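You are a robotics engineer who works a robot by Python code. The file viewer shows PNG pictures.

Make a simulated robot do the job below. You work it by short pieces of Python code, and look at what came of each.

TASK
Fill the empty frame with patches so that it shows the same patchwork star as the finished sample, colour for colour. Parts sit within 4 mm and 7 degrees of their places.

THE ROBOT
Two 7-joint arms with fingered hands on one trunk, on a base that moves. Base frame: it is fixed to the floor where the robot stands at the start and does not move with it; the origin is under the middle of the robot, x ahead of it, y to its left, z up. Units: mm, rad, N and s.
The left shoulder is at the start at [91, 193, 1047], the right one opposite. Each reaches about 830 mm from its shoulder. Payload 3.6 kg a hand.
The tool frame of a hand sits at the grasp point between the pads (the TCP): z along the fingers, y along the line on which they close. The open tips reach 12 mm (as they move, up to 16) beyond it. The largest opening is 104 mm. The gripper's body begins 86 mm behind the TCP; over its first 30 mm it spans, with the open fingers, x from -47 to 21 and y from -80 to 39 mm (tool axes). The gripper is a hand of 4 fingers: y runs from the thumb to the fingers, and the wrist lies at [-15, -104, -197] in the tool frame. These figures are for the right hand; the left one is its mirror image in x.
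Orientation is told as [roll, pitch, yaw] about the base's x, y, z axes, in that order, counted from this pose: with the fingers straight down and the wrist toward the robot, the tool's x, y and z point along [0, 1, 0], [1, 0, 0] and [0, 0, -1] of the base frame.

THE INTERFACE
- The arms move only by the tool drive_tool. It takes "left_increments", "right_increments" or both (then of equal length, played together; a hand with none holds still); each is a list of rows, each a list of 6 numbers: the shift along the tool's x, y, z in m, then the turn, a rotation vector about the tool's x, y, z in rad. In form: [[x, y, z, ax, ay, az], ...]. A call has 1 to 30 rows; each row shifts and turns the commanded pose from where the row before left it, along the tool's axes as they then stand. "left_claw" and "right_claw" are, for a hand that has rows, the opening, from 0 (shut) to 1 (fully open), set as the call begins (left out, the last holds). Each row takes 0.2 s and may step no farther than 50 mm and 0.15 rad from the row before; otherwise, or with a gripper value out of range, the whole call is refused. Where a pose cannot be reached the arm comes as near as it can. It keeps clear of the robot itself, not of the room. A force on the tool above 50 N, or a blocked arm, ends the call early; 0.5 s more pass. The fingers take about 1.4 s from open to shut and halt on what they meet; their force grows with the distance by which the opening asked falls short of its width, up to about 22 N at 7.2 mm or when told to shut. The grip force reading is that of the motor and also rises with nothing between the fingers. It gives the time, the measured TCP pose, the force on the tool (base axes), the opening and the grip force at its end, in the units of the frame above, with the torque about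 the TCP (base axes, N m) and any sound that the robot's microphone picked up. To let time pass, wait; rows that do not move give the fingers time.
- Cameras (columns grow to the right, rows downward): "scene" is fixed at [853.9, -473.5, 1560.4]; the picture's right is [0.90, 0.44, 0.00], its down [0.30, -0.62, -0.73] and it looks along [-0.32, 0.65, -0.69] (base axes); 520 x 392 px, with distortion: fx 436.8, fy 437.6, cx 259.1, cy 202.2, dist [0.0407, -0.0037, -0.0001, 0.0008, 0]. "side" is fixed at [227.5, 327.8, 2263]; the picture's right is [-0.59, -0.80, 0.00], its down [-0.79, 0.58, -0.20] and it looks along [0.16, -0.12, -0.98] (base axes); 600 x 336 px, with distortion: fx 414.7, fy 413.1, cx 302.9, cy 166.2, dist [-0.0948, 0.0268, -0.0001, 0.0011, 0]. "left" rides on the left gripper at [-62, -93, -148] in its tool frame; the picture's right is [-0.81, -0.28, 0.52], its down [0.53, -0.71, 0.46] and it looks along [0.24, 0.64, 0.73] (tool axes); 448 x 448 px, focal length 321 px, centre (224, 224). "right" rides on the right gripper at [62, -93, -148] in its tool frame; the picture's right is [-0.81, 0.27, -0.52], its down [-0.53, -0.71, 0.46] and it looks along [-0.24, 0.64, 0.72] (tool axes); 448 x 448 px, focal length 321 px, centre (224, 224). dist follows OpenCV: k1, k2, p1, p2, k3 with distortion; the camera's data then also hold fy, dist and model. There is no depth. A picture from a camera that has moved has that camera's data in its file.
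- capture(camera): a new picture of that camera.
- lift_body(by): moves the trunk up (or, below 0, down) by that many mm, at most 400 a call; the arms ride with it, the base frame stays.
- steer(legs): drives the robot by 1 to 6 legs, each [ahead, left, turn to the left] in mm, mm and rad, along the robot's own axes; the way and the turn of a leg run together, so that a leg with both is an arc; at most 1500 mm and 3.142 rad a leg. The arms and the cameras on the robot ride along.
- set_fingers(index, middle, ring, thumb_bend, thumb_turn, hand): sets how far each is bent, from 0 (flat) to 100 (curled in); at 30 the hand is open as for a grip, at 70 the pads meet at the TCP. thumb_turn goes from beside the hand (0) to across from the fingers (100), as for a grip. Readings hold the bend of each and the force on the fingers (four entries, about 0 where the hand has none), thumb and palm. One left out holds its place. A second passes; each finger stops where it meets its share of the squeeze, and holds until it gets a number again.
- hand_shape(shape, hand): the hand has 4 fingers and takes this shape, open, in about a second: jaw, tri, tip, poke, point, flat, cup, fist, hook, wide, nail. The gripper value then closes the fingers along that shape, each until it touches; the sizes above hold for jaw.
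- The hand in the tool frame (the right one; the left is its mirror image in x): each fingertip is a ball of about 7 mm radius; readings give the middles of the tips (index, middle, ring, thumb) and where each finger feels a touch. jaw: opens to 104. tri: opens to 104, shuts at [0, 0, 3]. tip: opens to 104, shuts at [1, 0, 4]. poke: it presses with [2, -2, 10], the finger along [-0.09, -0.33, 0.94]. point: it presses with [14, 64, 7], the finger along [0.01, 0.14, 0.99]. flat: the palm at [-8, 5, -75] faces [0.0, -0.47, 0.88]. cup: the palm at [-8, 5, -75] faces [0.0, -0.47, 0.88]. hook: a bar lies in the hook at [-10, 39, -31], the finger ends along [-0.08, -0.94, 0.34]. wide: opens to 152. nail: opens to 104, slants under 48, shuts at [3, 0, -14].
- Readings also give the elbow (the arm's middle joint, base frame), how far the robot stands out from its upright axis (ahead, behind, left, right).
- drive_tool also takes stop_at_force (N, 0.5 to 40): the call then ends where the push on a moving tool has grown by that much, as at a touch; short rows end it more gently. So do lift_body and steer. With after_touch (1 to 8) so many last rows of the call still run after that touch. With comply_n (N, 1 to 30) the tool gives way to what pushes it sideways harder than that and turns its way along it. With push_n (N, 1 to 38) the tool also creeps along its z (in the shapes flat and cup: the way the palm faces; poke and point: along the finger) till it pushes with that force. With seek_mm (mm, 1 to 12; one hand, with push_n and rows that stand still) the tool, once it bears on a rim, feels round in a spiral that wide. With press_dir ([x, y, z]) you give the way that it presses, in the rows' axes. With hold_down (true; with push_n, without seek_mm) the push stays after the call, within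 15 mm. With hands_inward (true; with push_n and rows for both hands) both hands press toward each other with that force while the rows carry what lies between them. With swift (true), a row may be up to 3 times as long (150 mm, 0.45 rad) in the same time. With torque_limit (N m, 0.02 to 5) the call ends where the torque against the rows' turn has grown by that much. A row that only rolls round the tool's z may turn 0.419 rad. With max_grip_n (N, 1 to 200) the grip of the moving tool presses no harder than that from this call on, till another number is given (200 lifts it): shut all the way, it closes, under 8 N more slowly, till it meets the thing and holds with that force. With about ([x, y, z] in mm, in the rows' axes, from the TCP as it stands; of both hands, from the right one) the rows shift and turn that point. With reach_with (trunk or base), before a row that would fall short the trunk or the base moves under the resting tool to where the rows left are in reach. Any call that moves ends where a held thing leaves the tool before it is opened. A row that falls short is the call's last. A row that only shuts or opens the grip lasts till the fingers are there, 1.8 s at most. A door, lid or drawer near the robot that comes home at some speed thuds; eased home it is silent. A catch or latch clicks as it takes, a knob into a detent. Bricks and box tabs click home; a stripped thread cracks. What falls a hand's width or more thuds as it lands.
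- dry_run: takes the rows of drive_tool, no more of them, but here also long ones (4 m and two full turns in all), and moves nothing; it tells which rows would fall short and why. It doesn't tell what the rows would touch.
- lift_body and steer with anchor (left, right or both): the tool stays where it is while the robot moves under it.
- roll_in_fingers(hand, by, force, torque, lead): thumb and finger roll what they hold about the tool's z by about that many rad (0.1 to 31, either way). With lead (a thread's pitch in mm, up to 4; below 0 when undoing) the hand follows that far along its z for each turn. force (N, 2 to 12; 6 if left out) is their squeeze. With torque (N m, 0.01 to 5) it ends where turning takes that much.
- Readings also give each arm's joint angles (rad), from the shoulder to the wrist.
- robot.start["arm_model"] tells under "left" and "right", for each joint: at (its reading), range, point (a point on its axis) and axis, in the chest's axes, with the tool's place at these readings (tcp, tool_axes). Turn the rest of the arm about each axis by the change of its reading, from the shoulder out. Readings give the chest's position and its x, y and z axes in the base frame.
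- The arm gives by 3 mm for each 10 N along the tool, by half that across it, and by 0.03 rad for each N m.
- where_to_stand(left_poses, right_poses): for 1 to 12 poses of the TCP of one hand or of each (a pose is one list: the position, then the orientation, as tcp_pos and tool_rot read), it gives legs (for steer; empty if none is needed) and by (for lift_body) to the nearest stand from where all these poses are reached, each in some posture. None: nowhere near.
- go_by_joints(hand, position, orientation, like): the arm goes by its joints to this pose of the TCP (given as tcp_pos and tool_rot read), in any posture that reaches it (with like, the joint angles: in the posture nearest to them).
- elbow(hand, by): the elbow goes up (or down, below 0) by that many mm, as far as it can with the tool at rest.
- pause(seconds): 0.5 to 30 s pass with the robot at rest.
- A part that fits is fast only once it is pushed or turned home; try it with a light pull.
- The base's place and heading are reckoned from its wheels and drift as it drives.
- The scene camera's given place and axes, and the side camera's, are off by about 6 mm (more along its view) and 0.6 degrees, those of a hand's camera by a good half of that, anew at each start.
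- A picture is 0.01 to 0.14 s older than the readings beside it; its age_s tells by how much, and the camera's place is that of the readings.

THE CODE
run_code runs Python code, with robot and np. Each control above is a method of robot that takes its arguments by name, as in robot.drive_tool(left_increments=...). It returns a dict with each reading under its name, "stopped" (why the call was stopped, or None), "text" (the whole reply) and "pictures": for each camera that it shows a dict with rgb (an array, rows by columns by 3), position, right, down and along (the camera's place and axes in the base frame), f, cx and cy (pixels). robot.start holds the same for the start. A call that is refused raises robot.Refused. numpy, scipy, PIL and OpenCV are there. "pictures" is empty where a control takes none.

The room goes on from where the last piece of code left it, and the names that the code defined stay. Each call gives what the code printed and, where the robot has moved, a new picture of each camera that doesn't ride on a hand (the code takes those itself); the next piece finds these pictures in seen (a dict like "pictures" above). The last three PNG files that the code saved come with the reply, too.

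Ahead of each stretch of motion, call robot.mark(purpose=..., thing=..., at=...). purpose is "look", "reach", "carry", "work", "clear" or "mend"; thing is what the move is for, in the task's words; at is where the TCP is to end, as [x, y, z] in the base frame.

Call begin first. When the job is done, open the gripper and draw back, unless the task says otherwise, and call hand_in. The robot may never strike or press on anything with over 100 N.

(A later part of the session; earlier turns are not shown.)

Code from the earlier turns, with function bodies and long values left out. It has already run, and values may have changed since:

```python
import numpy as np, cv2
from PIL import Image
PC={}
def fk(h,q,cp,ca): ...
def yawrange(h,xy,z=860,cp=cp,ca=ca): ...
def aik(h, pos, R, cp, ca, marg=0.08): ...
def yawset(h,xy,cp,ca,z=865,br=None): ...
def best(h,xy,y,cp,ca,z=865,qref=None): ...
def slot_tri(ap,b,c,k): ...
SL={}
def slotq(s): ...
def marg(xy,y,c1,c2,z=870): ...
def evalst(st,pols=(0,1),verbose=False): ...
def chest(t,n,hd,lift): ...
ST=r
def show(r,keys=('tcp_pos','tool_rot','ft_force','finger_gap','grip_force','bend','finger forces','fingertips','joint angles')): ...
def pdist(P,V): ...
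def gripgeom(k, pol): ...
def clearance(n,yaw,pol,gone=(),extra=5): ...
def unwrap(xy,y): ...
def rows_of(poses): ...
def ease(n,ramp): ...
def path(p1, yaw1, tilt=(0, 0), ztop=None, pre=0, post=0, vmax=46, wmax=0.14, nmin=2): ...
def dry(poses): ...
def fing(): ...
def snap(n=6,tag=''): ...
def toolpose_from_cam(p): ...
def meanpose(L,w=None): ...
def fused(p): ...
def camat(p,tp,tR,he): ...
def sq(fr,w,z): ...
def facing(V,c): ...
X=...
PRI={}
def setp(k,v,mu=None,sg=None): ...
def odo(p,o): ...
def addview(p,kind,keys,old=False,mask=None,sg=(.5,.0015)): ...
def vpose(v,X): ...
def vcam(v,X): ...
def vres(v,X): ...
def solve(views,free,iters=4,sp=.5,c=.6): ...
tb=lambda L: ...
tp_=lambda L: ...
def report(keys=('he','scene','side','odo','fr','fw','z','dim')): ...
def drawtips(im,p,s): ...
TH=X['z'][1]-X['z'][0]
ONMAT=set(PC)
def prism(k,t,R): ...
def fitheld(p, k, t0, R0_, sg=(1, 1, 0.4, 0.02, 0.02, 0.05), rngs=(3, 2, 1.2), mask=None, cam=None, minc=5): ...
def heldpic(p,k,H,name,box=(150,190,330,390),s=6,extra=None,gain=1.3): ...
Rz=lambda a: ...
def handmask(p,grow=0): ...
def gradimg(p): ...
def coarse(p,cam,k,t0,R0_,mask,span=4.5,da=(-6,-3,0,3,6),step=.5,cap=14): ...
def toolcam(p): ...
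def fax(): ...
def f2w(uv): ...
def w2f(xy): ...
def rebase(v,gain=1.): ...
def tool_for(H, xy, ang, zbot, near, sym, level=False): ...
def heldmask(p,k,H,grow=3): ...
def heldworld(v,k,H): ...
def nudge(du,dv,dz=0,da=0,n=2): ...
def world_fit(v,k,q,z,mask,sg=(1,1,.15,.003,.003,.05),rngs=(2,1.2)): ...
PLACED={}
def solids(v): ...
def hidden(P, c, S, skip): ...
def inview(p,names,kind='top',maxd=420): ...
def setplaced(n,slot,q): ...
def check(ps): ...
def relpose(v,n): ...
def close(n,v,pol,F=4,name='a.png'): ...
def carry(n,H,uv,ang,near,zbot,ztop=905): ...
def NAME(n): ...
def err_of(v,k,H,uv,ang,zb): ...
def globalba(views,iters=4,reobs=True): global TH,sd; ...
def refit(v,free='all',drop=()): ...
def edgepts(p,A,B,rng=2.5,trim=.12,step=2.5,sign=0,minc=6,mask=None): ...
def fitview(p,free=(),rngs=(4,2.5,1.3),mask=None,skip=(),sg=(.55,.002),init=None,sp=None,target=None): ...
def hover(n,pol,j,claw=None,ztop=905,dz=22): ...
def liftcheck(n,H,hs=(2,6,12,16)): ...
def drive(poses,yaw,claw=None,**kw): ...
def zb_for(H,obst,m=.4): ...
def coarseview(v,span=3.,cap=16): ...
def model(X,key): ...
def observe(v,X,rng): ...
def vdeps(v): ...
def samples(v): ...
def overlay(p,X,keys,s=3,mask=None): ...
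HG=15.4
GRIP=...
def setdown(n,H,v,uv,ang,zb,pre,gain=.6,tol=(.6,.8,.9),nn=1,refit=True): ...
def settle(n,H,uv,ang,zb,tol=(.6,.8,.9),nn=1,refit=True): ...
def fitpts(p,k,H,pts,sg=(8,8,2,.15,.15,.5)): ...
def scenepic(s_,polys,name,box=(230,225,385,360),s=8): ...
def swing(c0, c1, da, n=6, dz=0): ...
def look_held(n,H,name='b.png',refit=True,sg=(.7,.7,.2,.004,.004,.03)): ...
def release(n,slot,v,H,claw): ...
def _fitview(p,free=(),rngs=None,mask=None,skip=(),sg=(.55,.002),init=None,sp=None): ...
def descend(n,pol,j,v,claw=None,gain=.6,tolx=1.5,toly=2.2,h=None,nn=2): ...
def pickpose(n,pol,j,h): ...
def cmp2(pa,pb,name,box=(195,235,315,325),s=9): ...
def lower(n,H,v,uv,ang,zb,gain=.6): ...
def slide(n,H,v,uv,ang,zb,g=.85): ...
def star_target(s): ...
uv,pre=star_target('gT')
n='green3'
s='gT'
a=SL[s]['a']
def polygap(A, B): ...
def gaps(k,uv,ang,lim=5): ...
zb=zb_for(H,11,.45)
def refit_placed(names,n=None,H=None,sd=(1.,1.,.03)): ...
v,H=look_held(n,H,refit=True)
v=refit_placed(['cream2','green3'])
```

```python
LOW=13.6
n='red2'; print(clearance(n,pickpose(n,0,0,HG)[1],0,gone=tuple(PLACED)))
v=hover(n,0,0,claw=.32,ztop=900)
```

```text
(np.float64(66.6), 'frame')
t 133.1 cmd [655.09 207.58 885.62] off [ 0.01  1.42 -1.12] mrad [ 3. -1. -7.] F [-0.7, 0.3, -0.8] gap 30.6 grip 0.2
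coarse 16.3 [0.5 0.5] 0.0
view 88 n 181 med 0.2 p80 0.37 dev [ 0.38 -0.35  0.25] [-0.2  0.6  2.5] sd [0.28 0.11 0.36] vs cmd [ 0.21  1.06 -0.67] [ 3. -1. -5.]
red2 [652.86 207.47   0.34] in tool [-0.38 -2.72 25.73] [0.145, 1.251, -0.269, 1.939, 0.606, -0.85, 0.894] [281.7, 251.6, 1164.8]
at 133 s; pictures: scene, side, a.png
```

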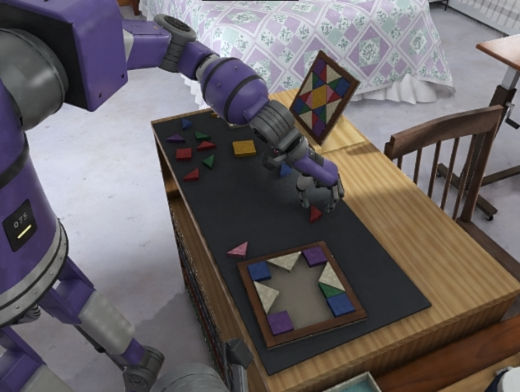

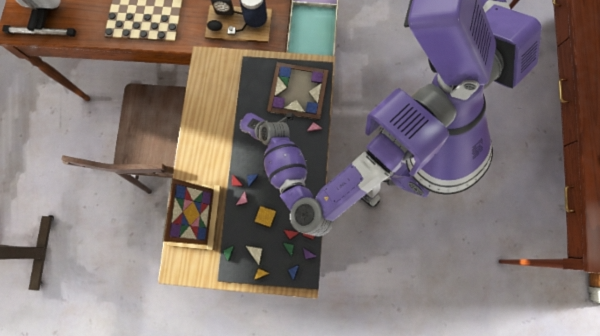

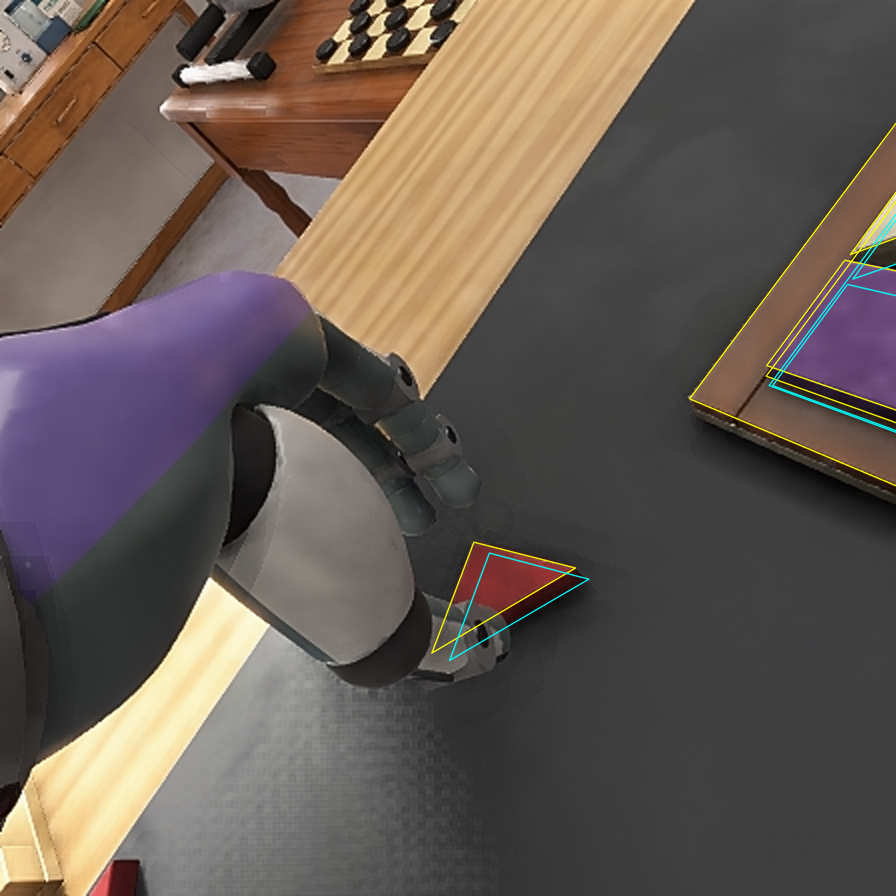

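```python
def grab(n,pol,j,v,claw=None,**kw):
    k=PC[n]['k']; v=descend(n,pol,j,v,claw=claw,**kw); t,R=relpose(v,n)
    e=t-np.r_[GRIP[(k,pol)],HG-TH]
    if k in 'tT': e[0]=prism(k,t,R)[0][0,0]-GRIP[(k,pol)][0]
    if abs(e[0])>(1.3 if pol==1 else 2) or abs(e[1])>3 or not -1.5<e[2]<.9:
        Image.fromarray(overlay(vcam(v,X),X,v['keys'],s=2)).save('a.png'); raise RuntimeError('not centred %s'%e)
    return v,close(n,v,pol)
def goodgrip():
    f=ST['left_finger forces']; T=[t for t in ST.get('left_touch',[]) if t]
    return f[4]>2.4 and len(T)>=3 and max(t[2] for t in T)<5.3 and np.mean([t[2] for t in T])<4.8
v,H=grab(n,0,0,v); print(goodgrip())
```

```text
t 134.5 cmd [655.1  208.06 863.92] off [ 0.4  -0.26  0.28] mrad [-0.  0. -2.] F [0.8, -0.2, 0.0] gap 30.6 grip 0.0
coarse 17.1 [0. 0.] 0.0
view 89 n 194 med 0.18 p80 0.36 dev [ 0.27  0.45 -0.04] [-0.1  0.4  4.3] sd [0.28 0.09 0.34] vs cmd [1.32 0.1  0.53] [-1. -1.  3.]
  patch in tool [ 0.28 -3.91  5.24] err [-0.05 -1.61  0.83] [0.0, 0.0, 0.0, 0.0, 0.1, 0.0]
t 135.3 cmd [653.97 207.61 863.42] off [ 1.23 -1.11 -0.82] mrad [ 1.  0. -2.] F [0.0, 0.3, 0.0] gap 30.6 grip 0.0
coarse 17.3 [0.5 0.5] -1.5
view 90 n 196 med 0.17 p80 0.37 dev [0.5  0.35 0.83] [-1.4 -0.6  5.1] sd [0.27 0.09 0.33] vs cmd [ 1.44  0.02 -0.09] [-0. -0.  3.]
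  patch in tool [ 0.42 -2.91  4.13] err [ 0.1  -0.61 -0.29] [0.0, 0.1, 0.0, 0.0, 0.0, 0.0]
t 136.4 cmd [654.98 207.63 863.36] off [ 0.32 -1.03 -0.56] mrad [ 2. -0. -4.] F [-0.2, -0.4, -0.2] gap 15.1 grip 4.0
[[-8.4, 14.9, 4.1], [9.3, 15.9, 4.2], [24.9, -6.6, -58.5], [1.0, -17.0, 2.9]] [2.1, 1.9, 0.0, 0.0, 3.8, 0.1] [0.159, 1.185, -0.295, 1.895, 0.552, -0.846, 0.89] [('left_touch', [[-5.7, 11.2, 3.9], [5.2, 12.2, 3.8], None, [0.0, -11.1, 2.8]])]
view 91 n 154 med 0.18 p80 0.3 dev [0.78 0.36 0.64] [-1.3 -0.8  4.1] sd [0.28 0.09 0.35] vs cmd [0.78 0.07 0.  ] [ 0. -1.  0.]
coarse 8.9 [-1.   0.5] 0.0
held n [(0, 0, 3), (0, 1, 13), (1, 1, 15), (0, 2, 13)] med 0.18 shift [1.19 0.18 0.  ] deg [ 0.08 -0.04 -0.83] sd [0.14 0.16 0.15] [0.17 0.17 0.52]
in hand [ 0.6  -2.23  4.16]
True
at 136 s; pictures: scene, side, a.png
```

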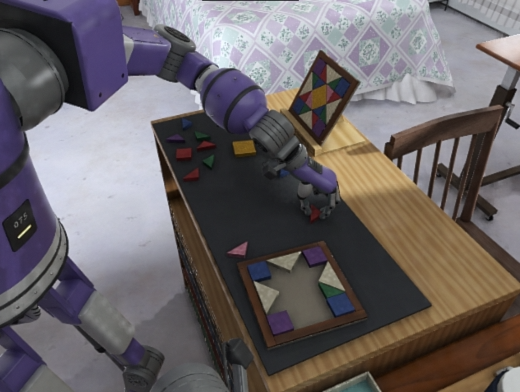

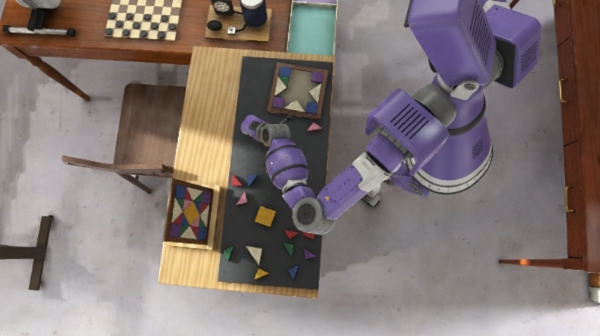

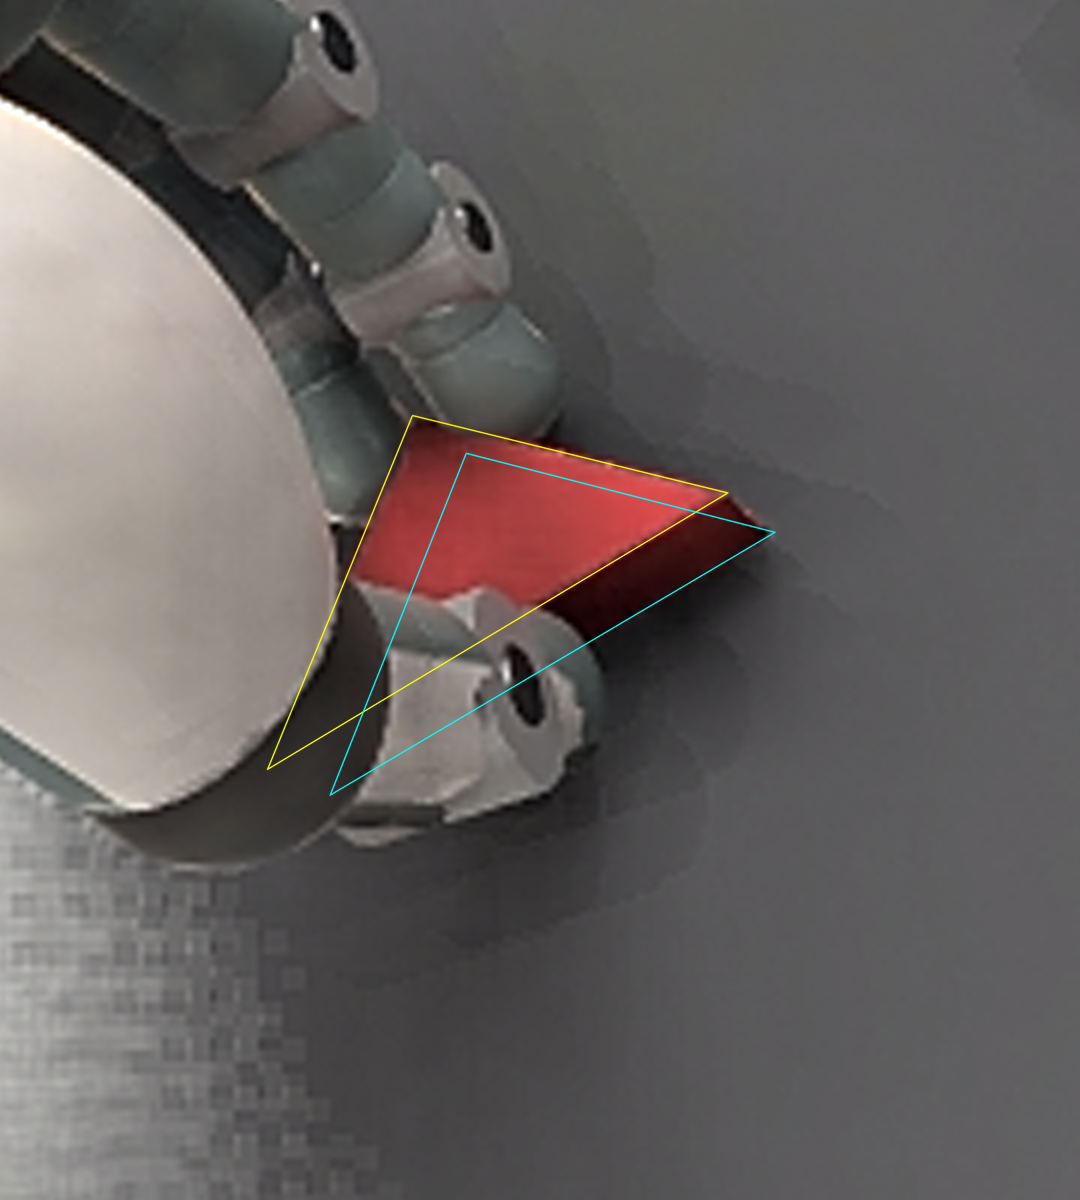

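```python
s='rL'; a=SL[s]['a']; uv,pre=star_target(s); print(SL[s],uv,gaps('t',uv,a),gaps('t',uv+pre,a),gaps('t',SL[s]['uv'],a))
carry(n,H,uv+pre,a,-91,X['z'][2]+14,ztop=897)
v,H=look_held(n,H); print(H[0], err_of(v,'t',H,uv+pre,a,14))
```

```text
{'k': 't', 'uv': array([-53.33, -26.67]), 'a': np.float64(-2.356194490192345), 'V': array([[-40., -40.],
       [-80., -40.],
       [-40.,   0.]]), 'col': 'red'} [-54.23 -27.27] {'blueS1': 0.9, 'cream3': -0.0, 'rim': 0.7} {'blueS1': 2.1, 'cream3': 1.4, 'rim': 4.0} {'blueS1': 1.5, 'cream3': 0.2, 'rim': 1.6}
t 140.7 cmd [642.76  16.68 883.44] off [-0.06  0.72  0.06] mrad [5. 3. 1.] F [0.1, -0.2, -0.1] gap 16.7 grip 4.3
[[-8.7, 13.3, 4.9], [8.4, 15.5, 4.7], [24.7, -5.8, -61.3], [1.0, -17.0, 2.9]] [2.5, 2.8, 0.1, 0.0, 4.5, 0.1] [0.761, 0.929, -0.696, 1.721, 1.609, -1.332, -1.278] [('left_touch', [[-5.0, 10.5, 4.8], [5.0, 11.7, 4.2], None, [0.7, -11.1, 3.0]])]
view 92 n 381 med 0.26 p80 0.51 dev [0.35 0.38 0.07] [ 2.4 -1.4  2.5] sd [0.07 0.08 0.11] vs cmd [0.3  0.03 0.24] [6. 2. 3.]
held n [(0, 0, 3), (0, 1, 12), (1, 1, 14), (0, 2, 11)] med 0.1 shift [-0.09 -0.23 -0.  ] deg [-0.1   0.06  2.12] sd [0.16 0.18 0.19] [0.22 0.23 0.55]
held: uv [-51.05 -25.7 ] ang -136.94 underside over floor [14.13 14.27 14.36] tcp over floor 29.38
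[ 0.51 -2.46  4.16] [ 0.1  -0.36 -0.26  1.94]
at 141 s; pictures: scene, side, b.png
```

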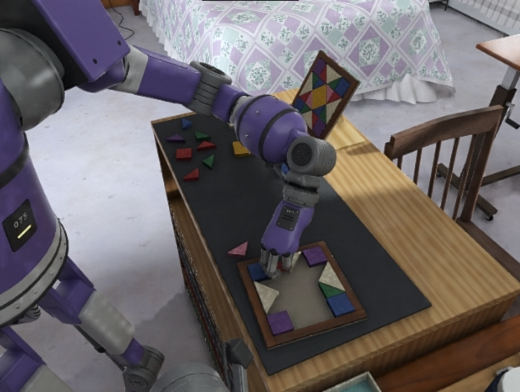

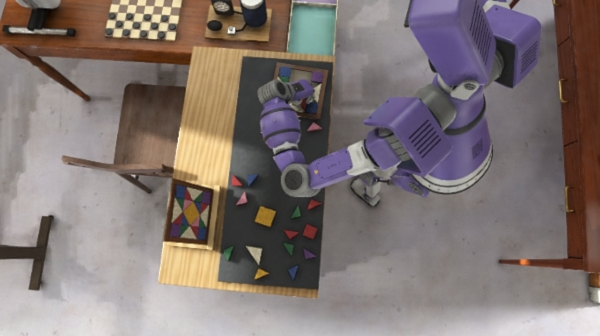

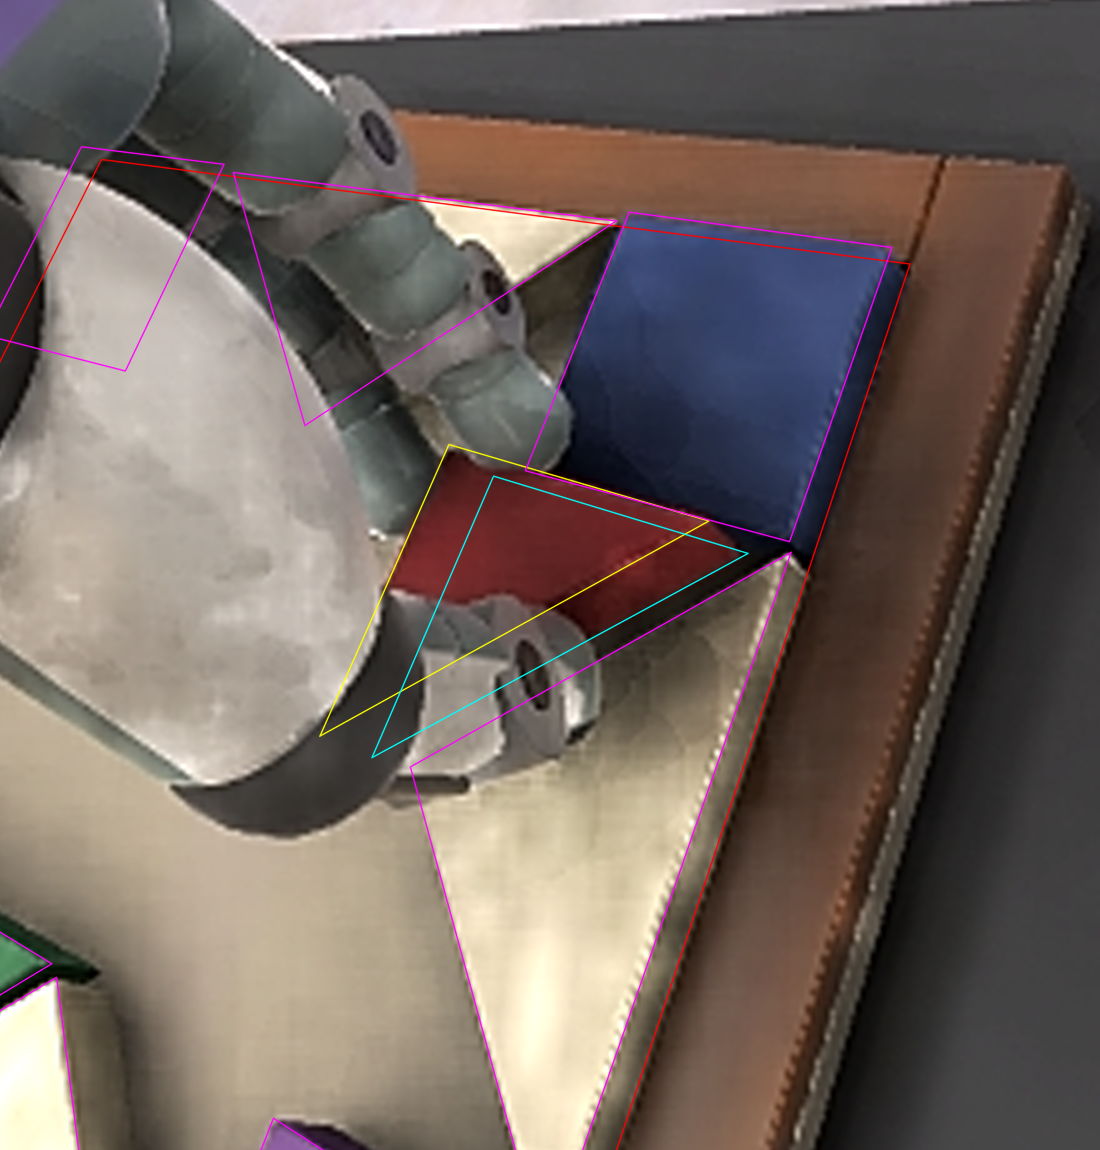

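```python
uv=np.array([-54.2,-27.6]); print(gaps('t',uv,a),gaps('t',uv+pre*.8,a))
zb=zb_for(H,11,.2); print(zb)
v=lower(n,H,v,uv+pre*.8,a,zb+.1)
print(ST['left_ft_force'])
```

```text
{'blueS1': 0.5, 'cream3': 0.2, 'rim': 0.7} {'blueS1': 1.5, 'cream3': 1.4, 'rim': 3.4}
9.658632720608274
t 141.8 cmd [642.08  16.5  879.2 ] off [-1.68  1.2  -0.8 ] mrad [-4. -2. -7.] F [0.7, -0.4, -0.2] gap 16.2 grip 3.8
view 93 n 373 med 0.22 p80 0.54 dev [ 0.75  0.1  -0.21] [ 2.3 -1.5  4.4] sd [0.07 0.07 0.11] vs cmd [-0.85 -0.23 -0.39] [-2. -2. -2.]
held: uv [-51.94 -27.4 ] ang -135.12 underside over floor [9.39 9.44 9.27] tcp over floor 24.51
  err [0.39 0.76 0.39 0.12] [2.6, 2.4, 0.0, 0.0, 4.0, 0.1] [[-4.4, 9.9, 3.9], [5.1, 12.1, 4.4], None, [-0.4, -11.1, 3.1]]
[0.7, -0.4, -0.2]
at 142 s; pictures: scene, side, b.png
```

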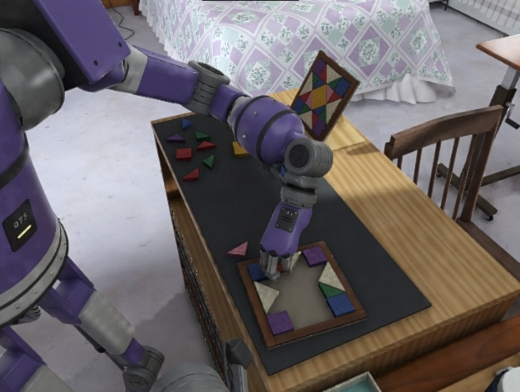

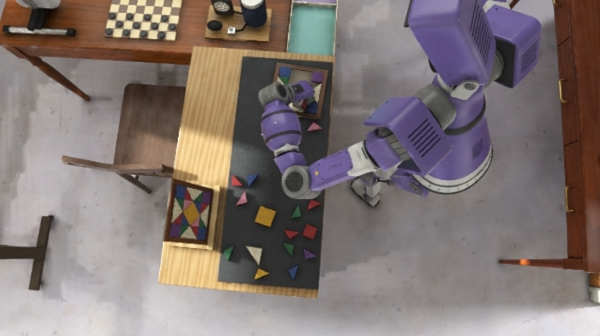

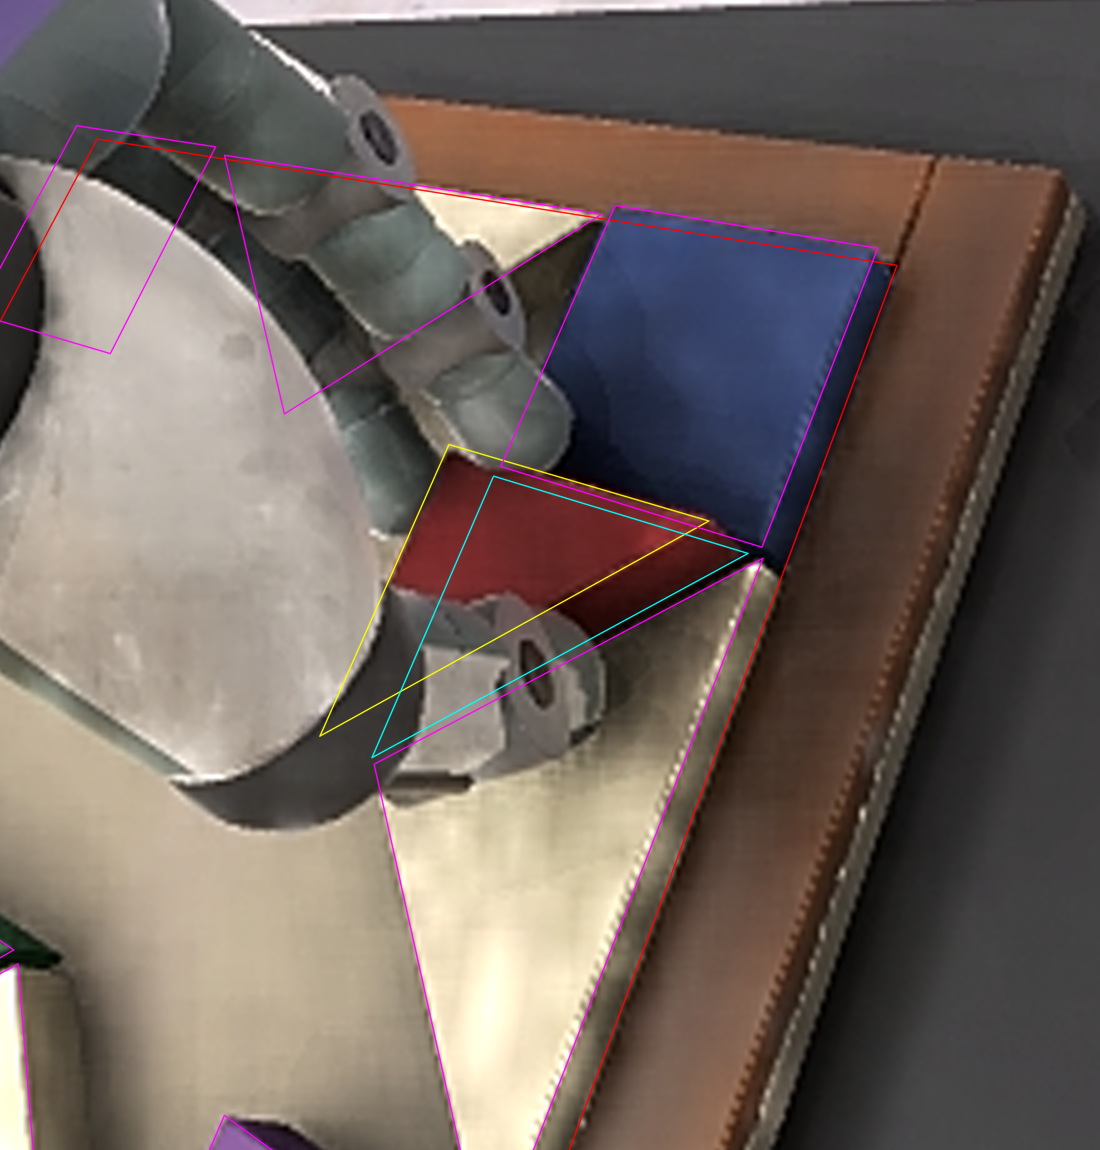

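```python
zb=9.3
v,e=slide(n,H,v,uv,a,zb,g=.95); print(ST['left_ft_force'])
if np.linalg.norm(e[:2])<.9 and e[2]>-.9: v=release(n,s,v,H,.27)
```

```text
t 142.7 cmd [640.45  17.9  879.15] off [-1.05  0.7   0.05] mrad [-4. -2. -9.] F [0.1, -1.3, -0.7] gap 16.2 grip 4.3
view 94 n 368 med 0.26 p80 0.64 dev [ 0.88 -1.09 -0.12] [ 3.2 -2.1  3.6] sd [0.08 0.07 0.11] vs cmd [ 0.17 -0.33 -0.08] [-1. -3. -5.]
held: uv [-53.3  -26.91] ang -135.2 underside over floor [9.64 9.72 9.53] tcp over floor 24.77
  err [-0.89 -0.68 -0.33  0.2 ] [2.6, 2.5, 0.0, 0.0, 3.8, 0.1] [[-5.1, 10.4, 3.7], [5.7, 12.0, 4.0], None, [-0.4, -10.6, 2.9]]
[0.1, -1.3, -0.7]
at 143 s; pictures: scene, side, b.png
```

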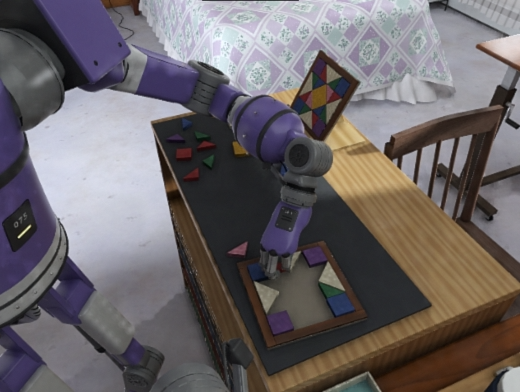

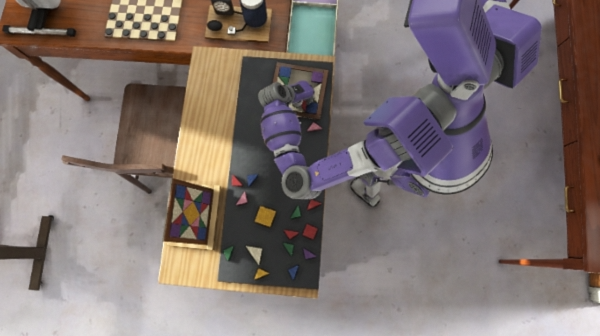

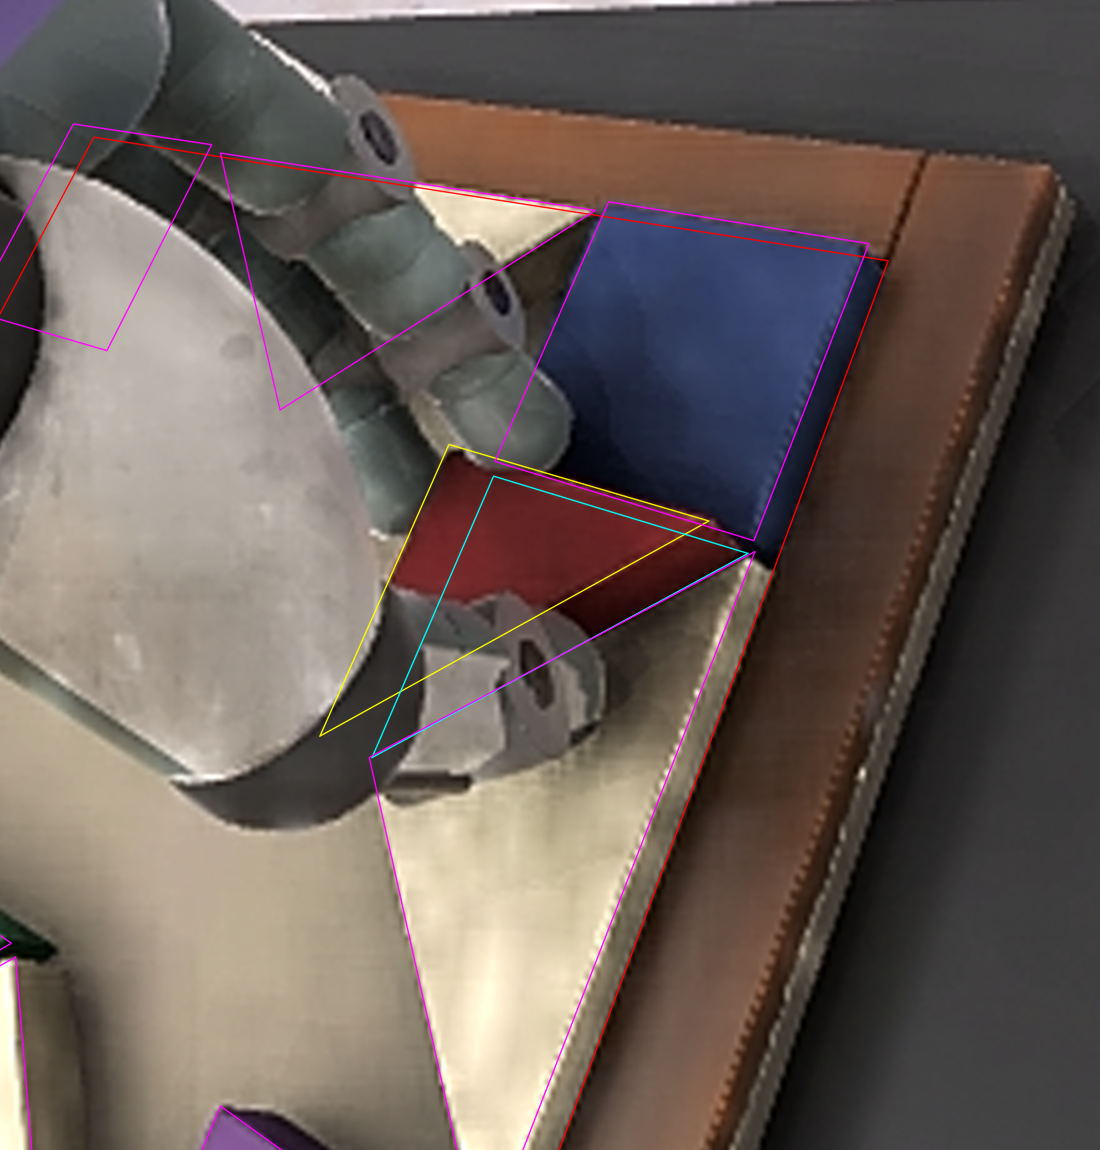

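```python
v,e=slide(n,H,v,uv,a,zb,g=.85); print(ST['left_ft_force'])
if np.linalg.norm(e[:2])<1.1 and e[2]>-.9:
    v=release(n,s,v,H,.27); v=refit_placed(['cream3','blueS1','red2'])
```

```text
t 143.2 cmd [639.51  18.04 878.94] off [-1.01  1.66 -0.44] mrad [ -4.  -2. -12.] F [0.2, -0.7, 0.1] gap 16.2 grip 4.5
view 95 n 362 med 0.31 p80 0.69 dev [ 1.64 -0.81  0.9 ] [ 3.8 -1.6  5. ] sd [0.08 0.08 0.12] vs cmd [0.58 0.43 0.  ] [ 0. -2. -6.]
held: uv [-54.35 -26.66] ang -135.07 underside over floor [9.49 9.58 9.45] tcp over floor 24.64
  err [ 0.15 -0.93 -0.2   0.07] [2.6, 2.5, 0.1, 0.0, 3.9, 0.0] [[-4.5, 9.4, 5.1], [5.6, 11.8, 4.2], None, [0.3, -10.6, 2.5]]
[0.2, -0.7, 0.1]
t 144.4 cmd [639.51  18.04 878.94] off [-1.01  1.66 -0.44] mrad [ -4.  -2. -12.] F [0.3, -0.2, 0.0] gap 26.8 grip 0.0
coarse 15.8 [-1.  -1.5] 0.0
view 96 n 373 med 0.28 p80 0.69 dev [ 1.72 -0.81  0.89] [ 3.7 -1.7  4.6] sd [0.08 0.07 0.12] vs cmd [ 0.66  0.39 -0.02] [ 0. -2. -6.]
PLACED red2 rL [-53.65 -26.66] off [-0.32  0.01] 0.9 [1.07 1.07 0.03] [0.0, 0.0, 0.0, 0.0, 0.0, 0.1]
coarse 17.7 [1.5 2.5] 0.0
coarse 15.9 [0. 0.] 0.0
coarse 15.9 [-1.  -0.5] 0.0
view 97 n 377 med 0.16 p80 0.43 dev [ 1.78 -0.77  0.88] [ 2.3 -1.   5. ] sd [0.09 0.08 0.14] vs cmd [ 0.2   0.11 -0.01] [-1.  0. -1.]
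cream3 [-67.36   0.59] -0.1 [0.12 0.15 0.  ]
blueS1 [-60.17 -60.39] -0.2 [0.14 0.15 0.01]
red2 [-53.61 -26.66] 1.2 [0.72 0.73 0.02]
at 144 s; pictures: scene, side, b.png, c.png
```

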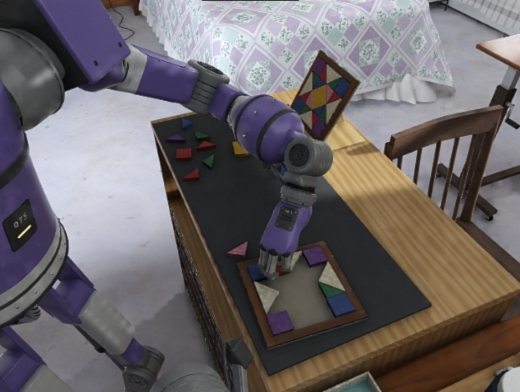

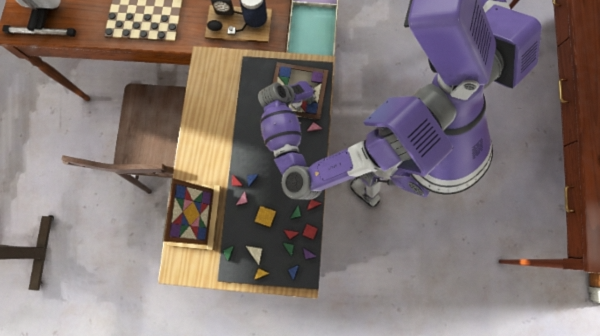

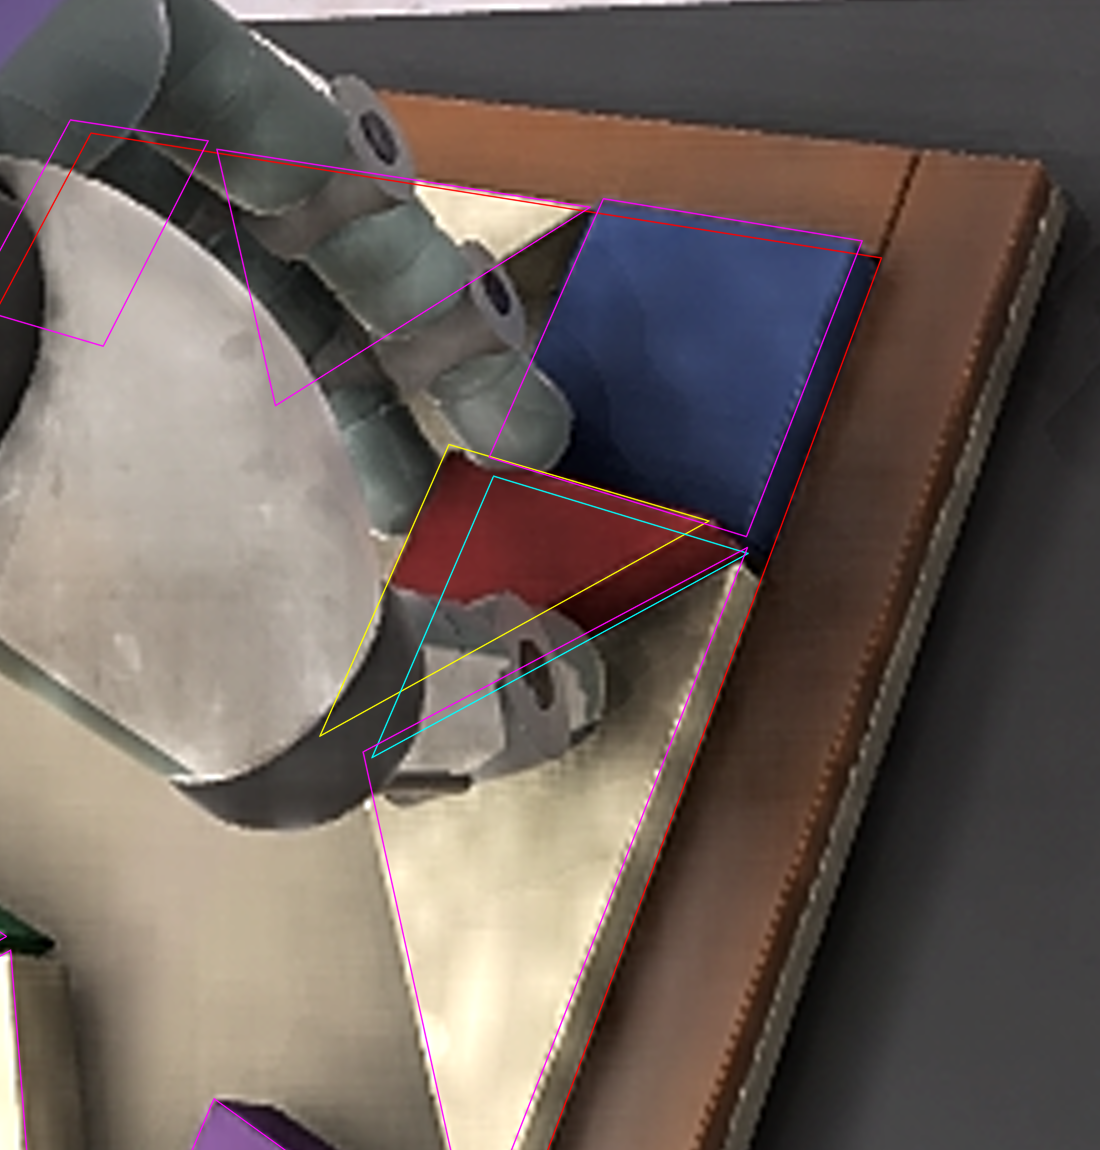

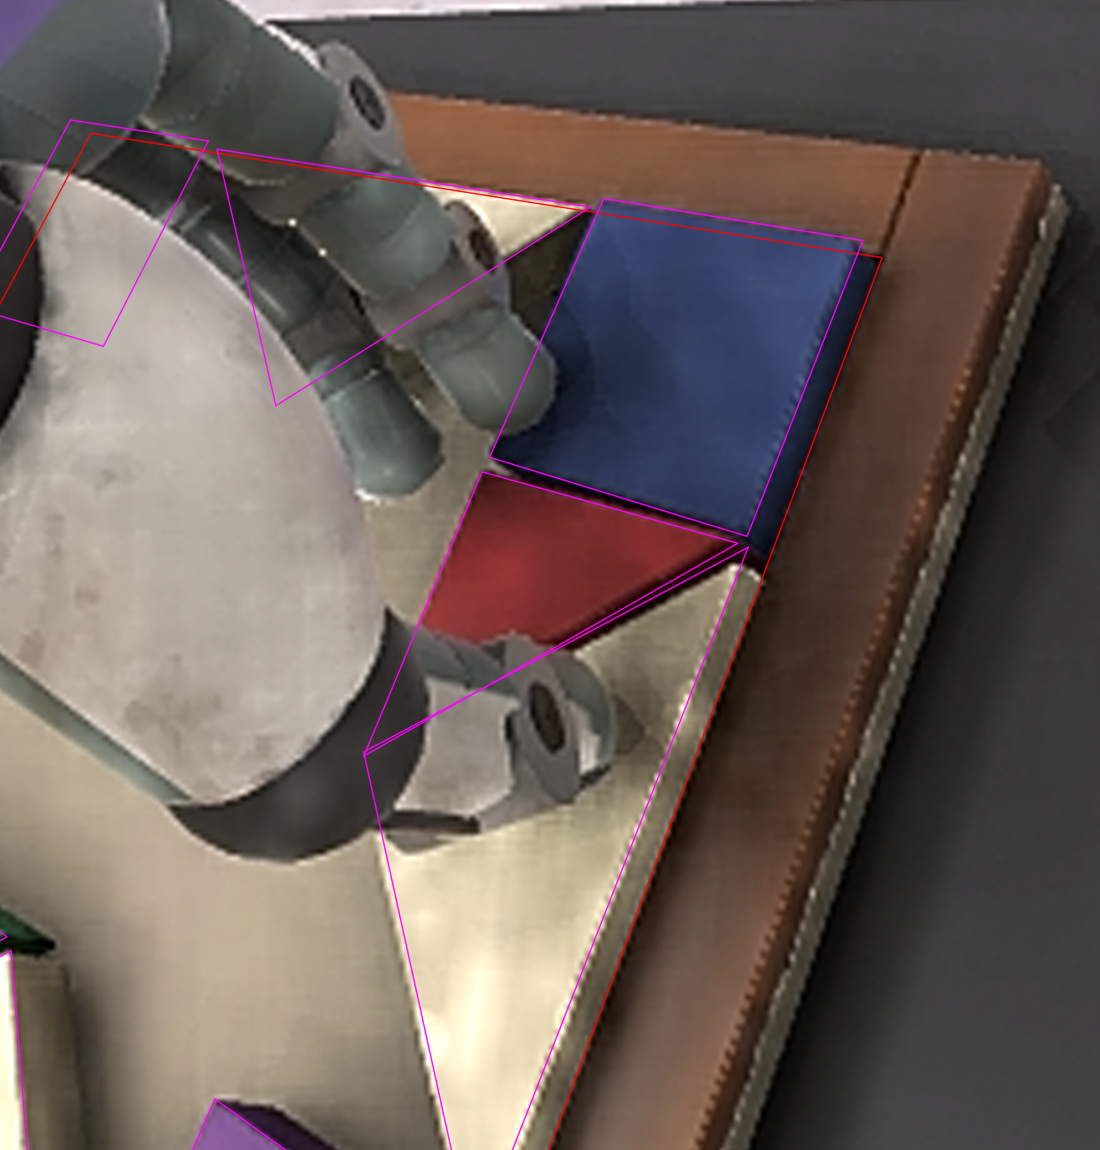

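```python
n='red3'; print(clearance(n,pickpose(n,0,0,HG)[1],0,gone=tuple(PLACED)))
v=hover(n,0,0,claw=.32,ztop=900)
```

```text
(np.float64(32.4), 'green2')
t 147.7 cmd [333.34 203.27 885.62] off [-1.34 -1.17 -1.22] mrad [-8.  2. -1.] F [-0.2, -0.1, -0.2] gap 31.1 grip 0.0
coarse 10.6 [-0.5  0. ] 0.0
held n [(0, 0, 11), (0, 1, 15), (1, 1, 16), (0, 2, 21)] med 0.12 shift [-0.04  0.4  -0.  ] deg [-0.    0.    0.41] sd [0.09 0.09 0.01] [0.06 0.06 0.34]
far view 98 vs cmd [-0.45 -1.34 -1.45] [-7.  1. -2.]
red3 [330.6  204.36  -0.21] in tool [ 2.05 -2.77 24.94] [1.504, 2.323, -2.285, 2.115, 2.655, -0.271, -1.822] [84.0, 177.6, 1321.8]
at 148 s; pictures: scene, side, a.png
```

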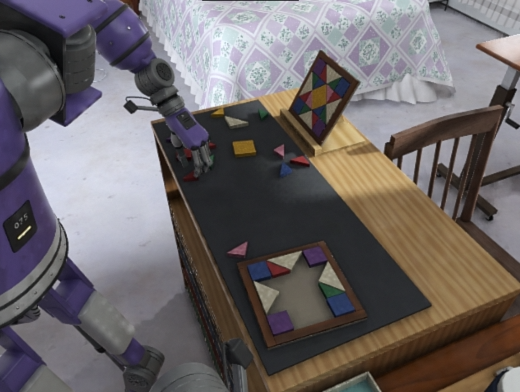

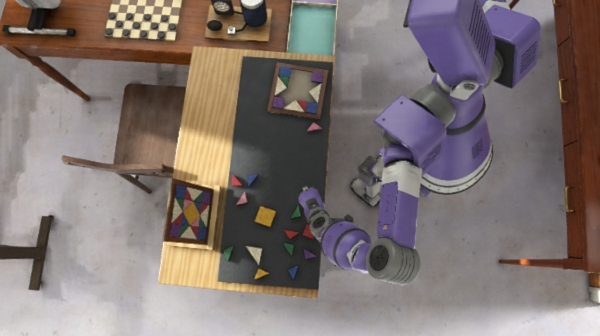

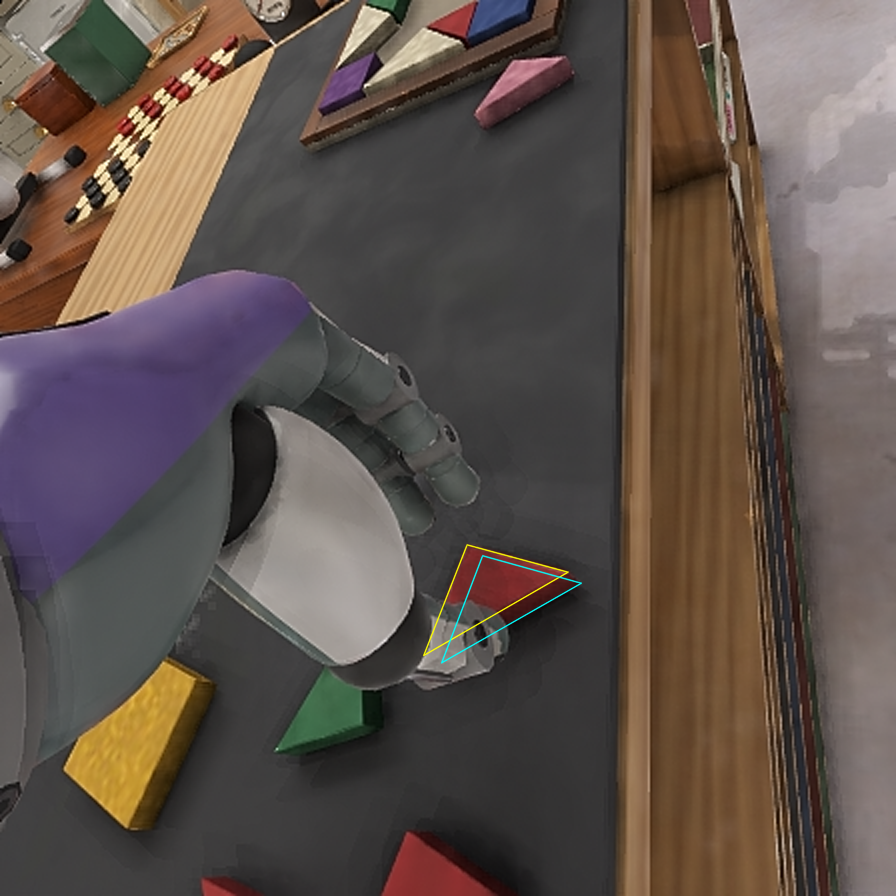

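```python
v,H=grab(n,0,0,v); print(goodgrip())
```

```text
t 149.3 cmd [332.81 203.68 863.92] off [-0.91  2.12  1.48] mrad [-5.  4. -2.] F [0.2, -0.4, -0.1] gap 31.1 grip 0.0
coarse 11.0 [-0.5 -1. ] 0.0
held n [(0, 0, 16), (0, 1, 23), (1, 1, 19), (0, 2, 22)] med 0.17 shift [-0.21  0.1  -0.  ] deg [-0.    0.01 -0.03] sd [0.07 0.09 0.01] [0.06 0.06 0.29]
far view 99 vs cmd [-0.67  1.85  1.37] [-6.  3. -2.]
  patch in tool [-2.46 -1.75  6.1 ] err [-2.63  0.55  1.69] [0.1, 0.1, 0.0, 0.1, 0.0, 0.0]
t 150.2 cmd [332.79 201.66 862.92] off [-1.79  1.54  0.58] mrad [-5.  4. -2.] F [-0.3, 0.3, 0.3] gap 31.1 grip 0.0
coarse 10.5 [-1.  -1.5] 0.0
held n [(0, 0, 9), (0, 1, 21), (1, 1, 16), (0, 2, 22)] med 0.2 shift [ 0.34  0.92 -0.  ] deg [-0.    0.01 -0.16] sd [0.09 0.09 0.01] [0.06 0.06 0.32]
far view 100 vs cmd [-1.49  0.52  0.69] [-7.  3. -2.]
  patch in tool [ 0.28 -2.17  4.41] err [ 0.06  0.13 -0.01] [0.0, 0.0, 0.0, 0.0, 0.0, 0.0]
t 151.3 cmd [331.75 202.02 863.4 ] off [-0.75  1.38  0.1 ] mrad [-2.  1. -2.] F [-0.3, -0.3, -0.2] gap 14.3 grip 4.1
[[-8.9, 14.3, 4.5], [9.1, 16.8, 4.2], [25.3, -7.0, -58.0], [1.1, -17.4, 3.5]] [2.6, 1.3, 0.0, 0.1, 4.1, 0.1] [1.613, 2.313, -2.372, 2.063, 2.534, -0.271, -1.738] [('left_touch', [[-6.2, 10.2, 5.2], [4.6, 12.1, 4.5], None, [0.3, -11.2, 4.1]])]
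far view 101 vs cmd [-0.41  0.32  0.24] [-3.  1. -2.]
coarse 8.8 [-0.5 -1. ] 0.0
held n [(0, 0, 4), (0, 1, 13), (1, 1, 14), (0, 2, 13)] med 0.18 shift [0.81 0.38 0.01] deg [-0.04 -0.01  0.83] sd [0.14 0.17 0.15] [0.17 0.17 0.55]
in hand [ 0.59 -2.79  4.45]
True
at 151 s; pictures: scene, side, a.png
```

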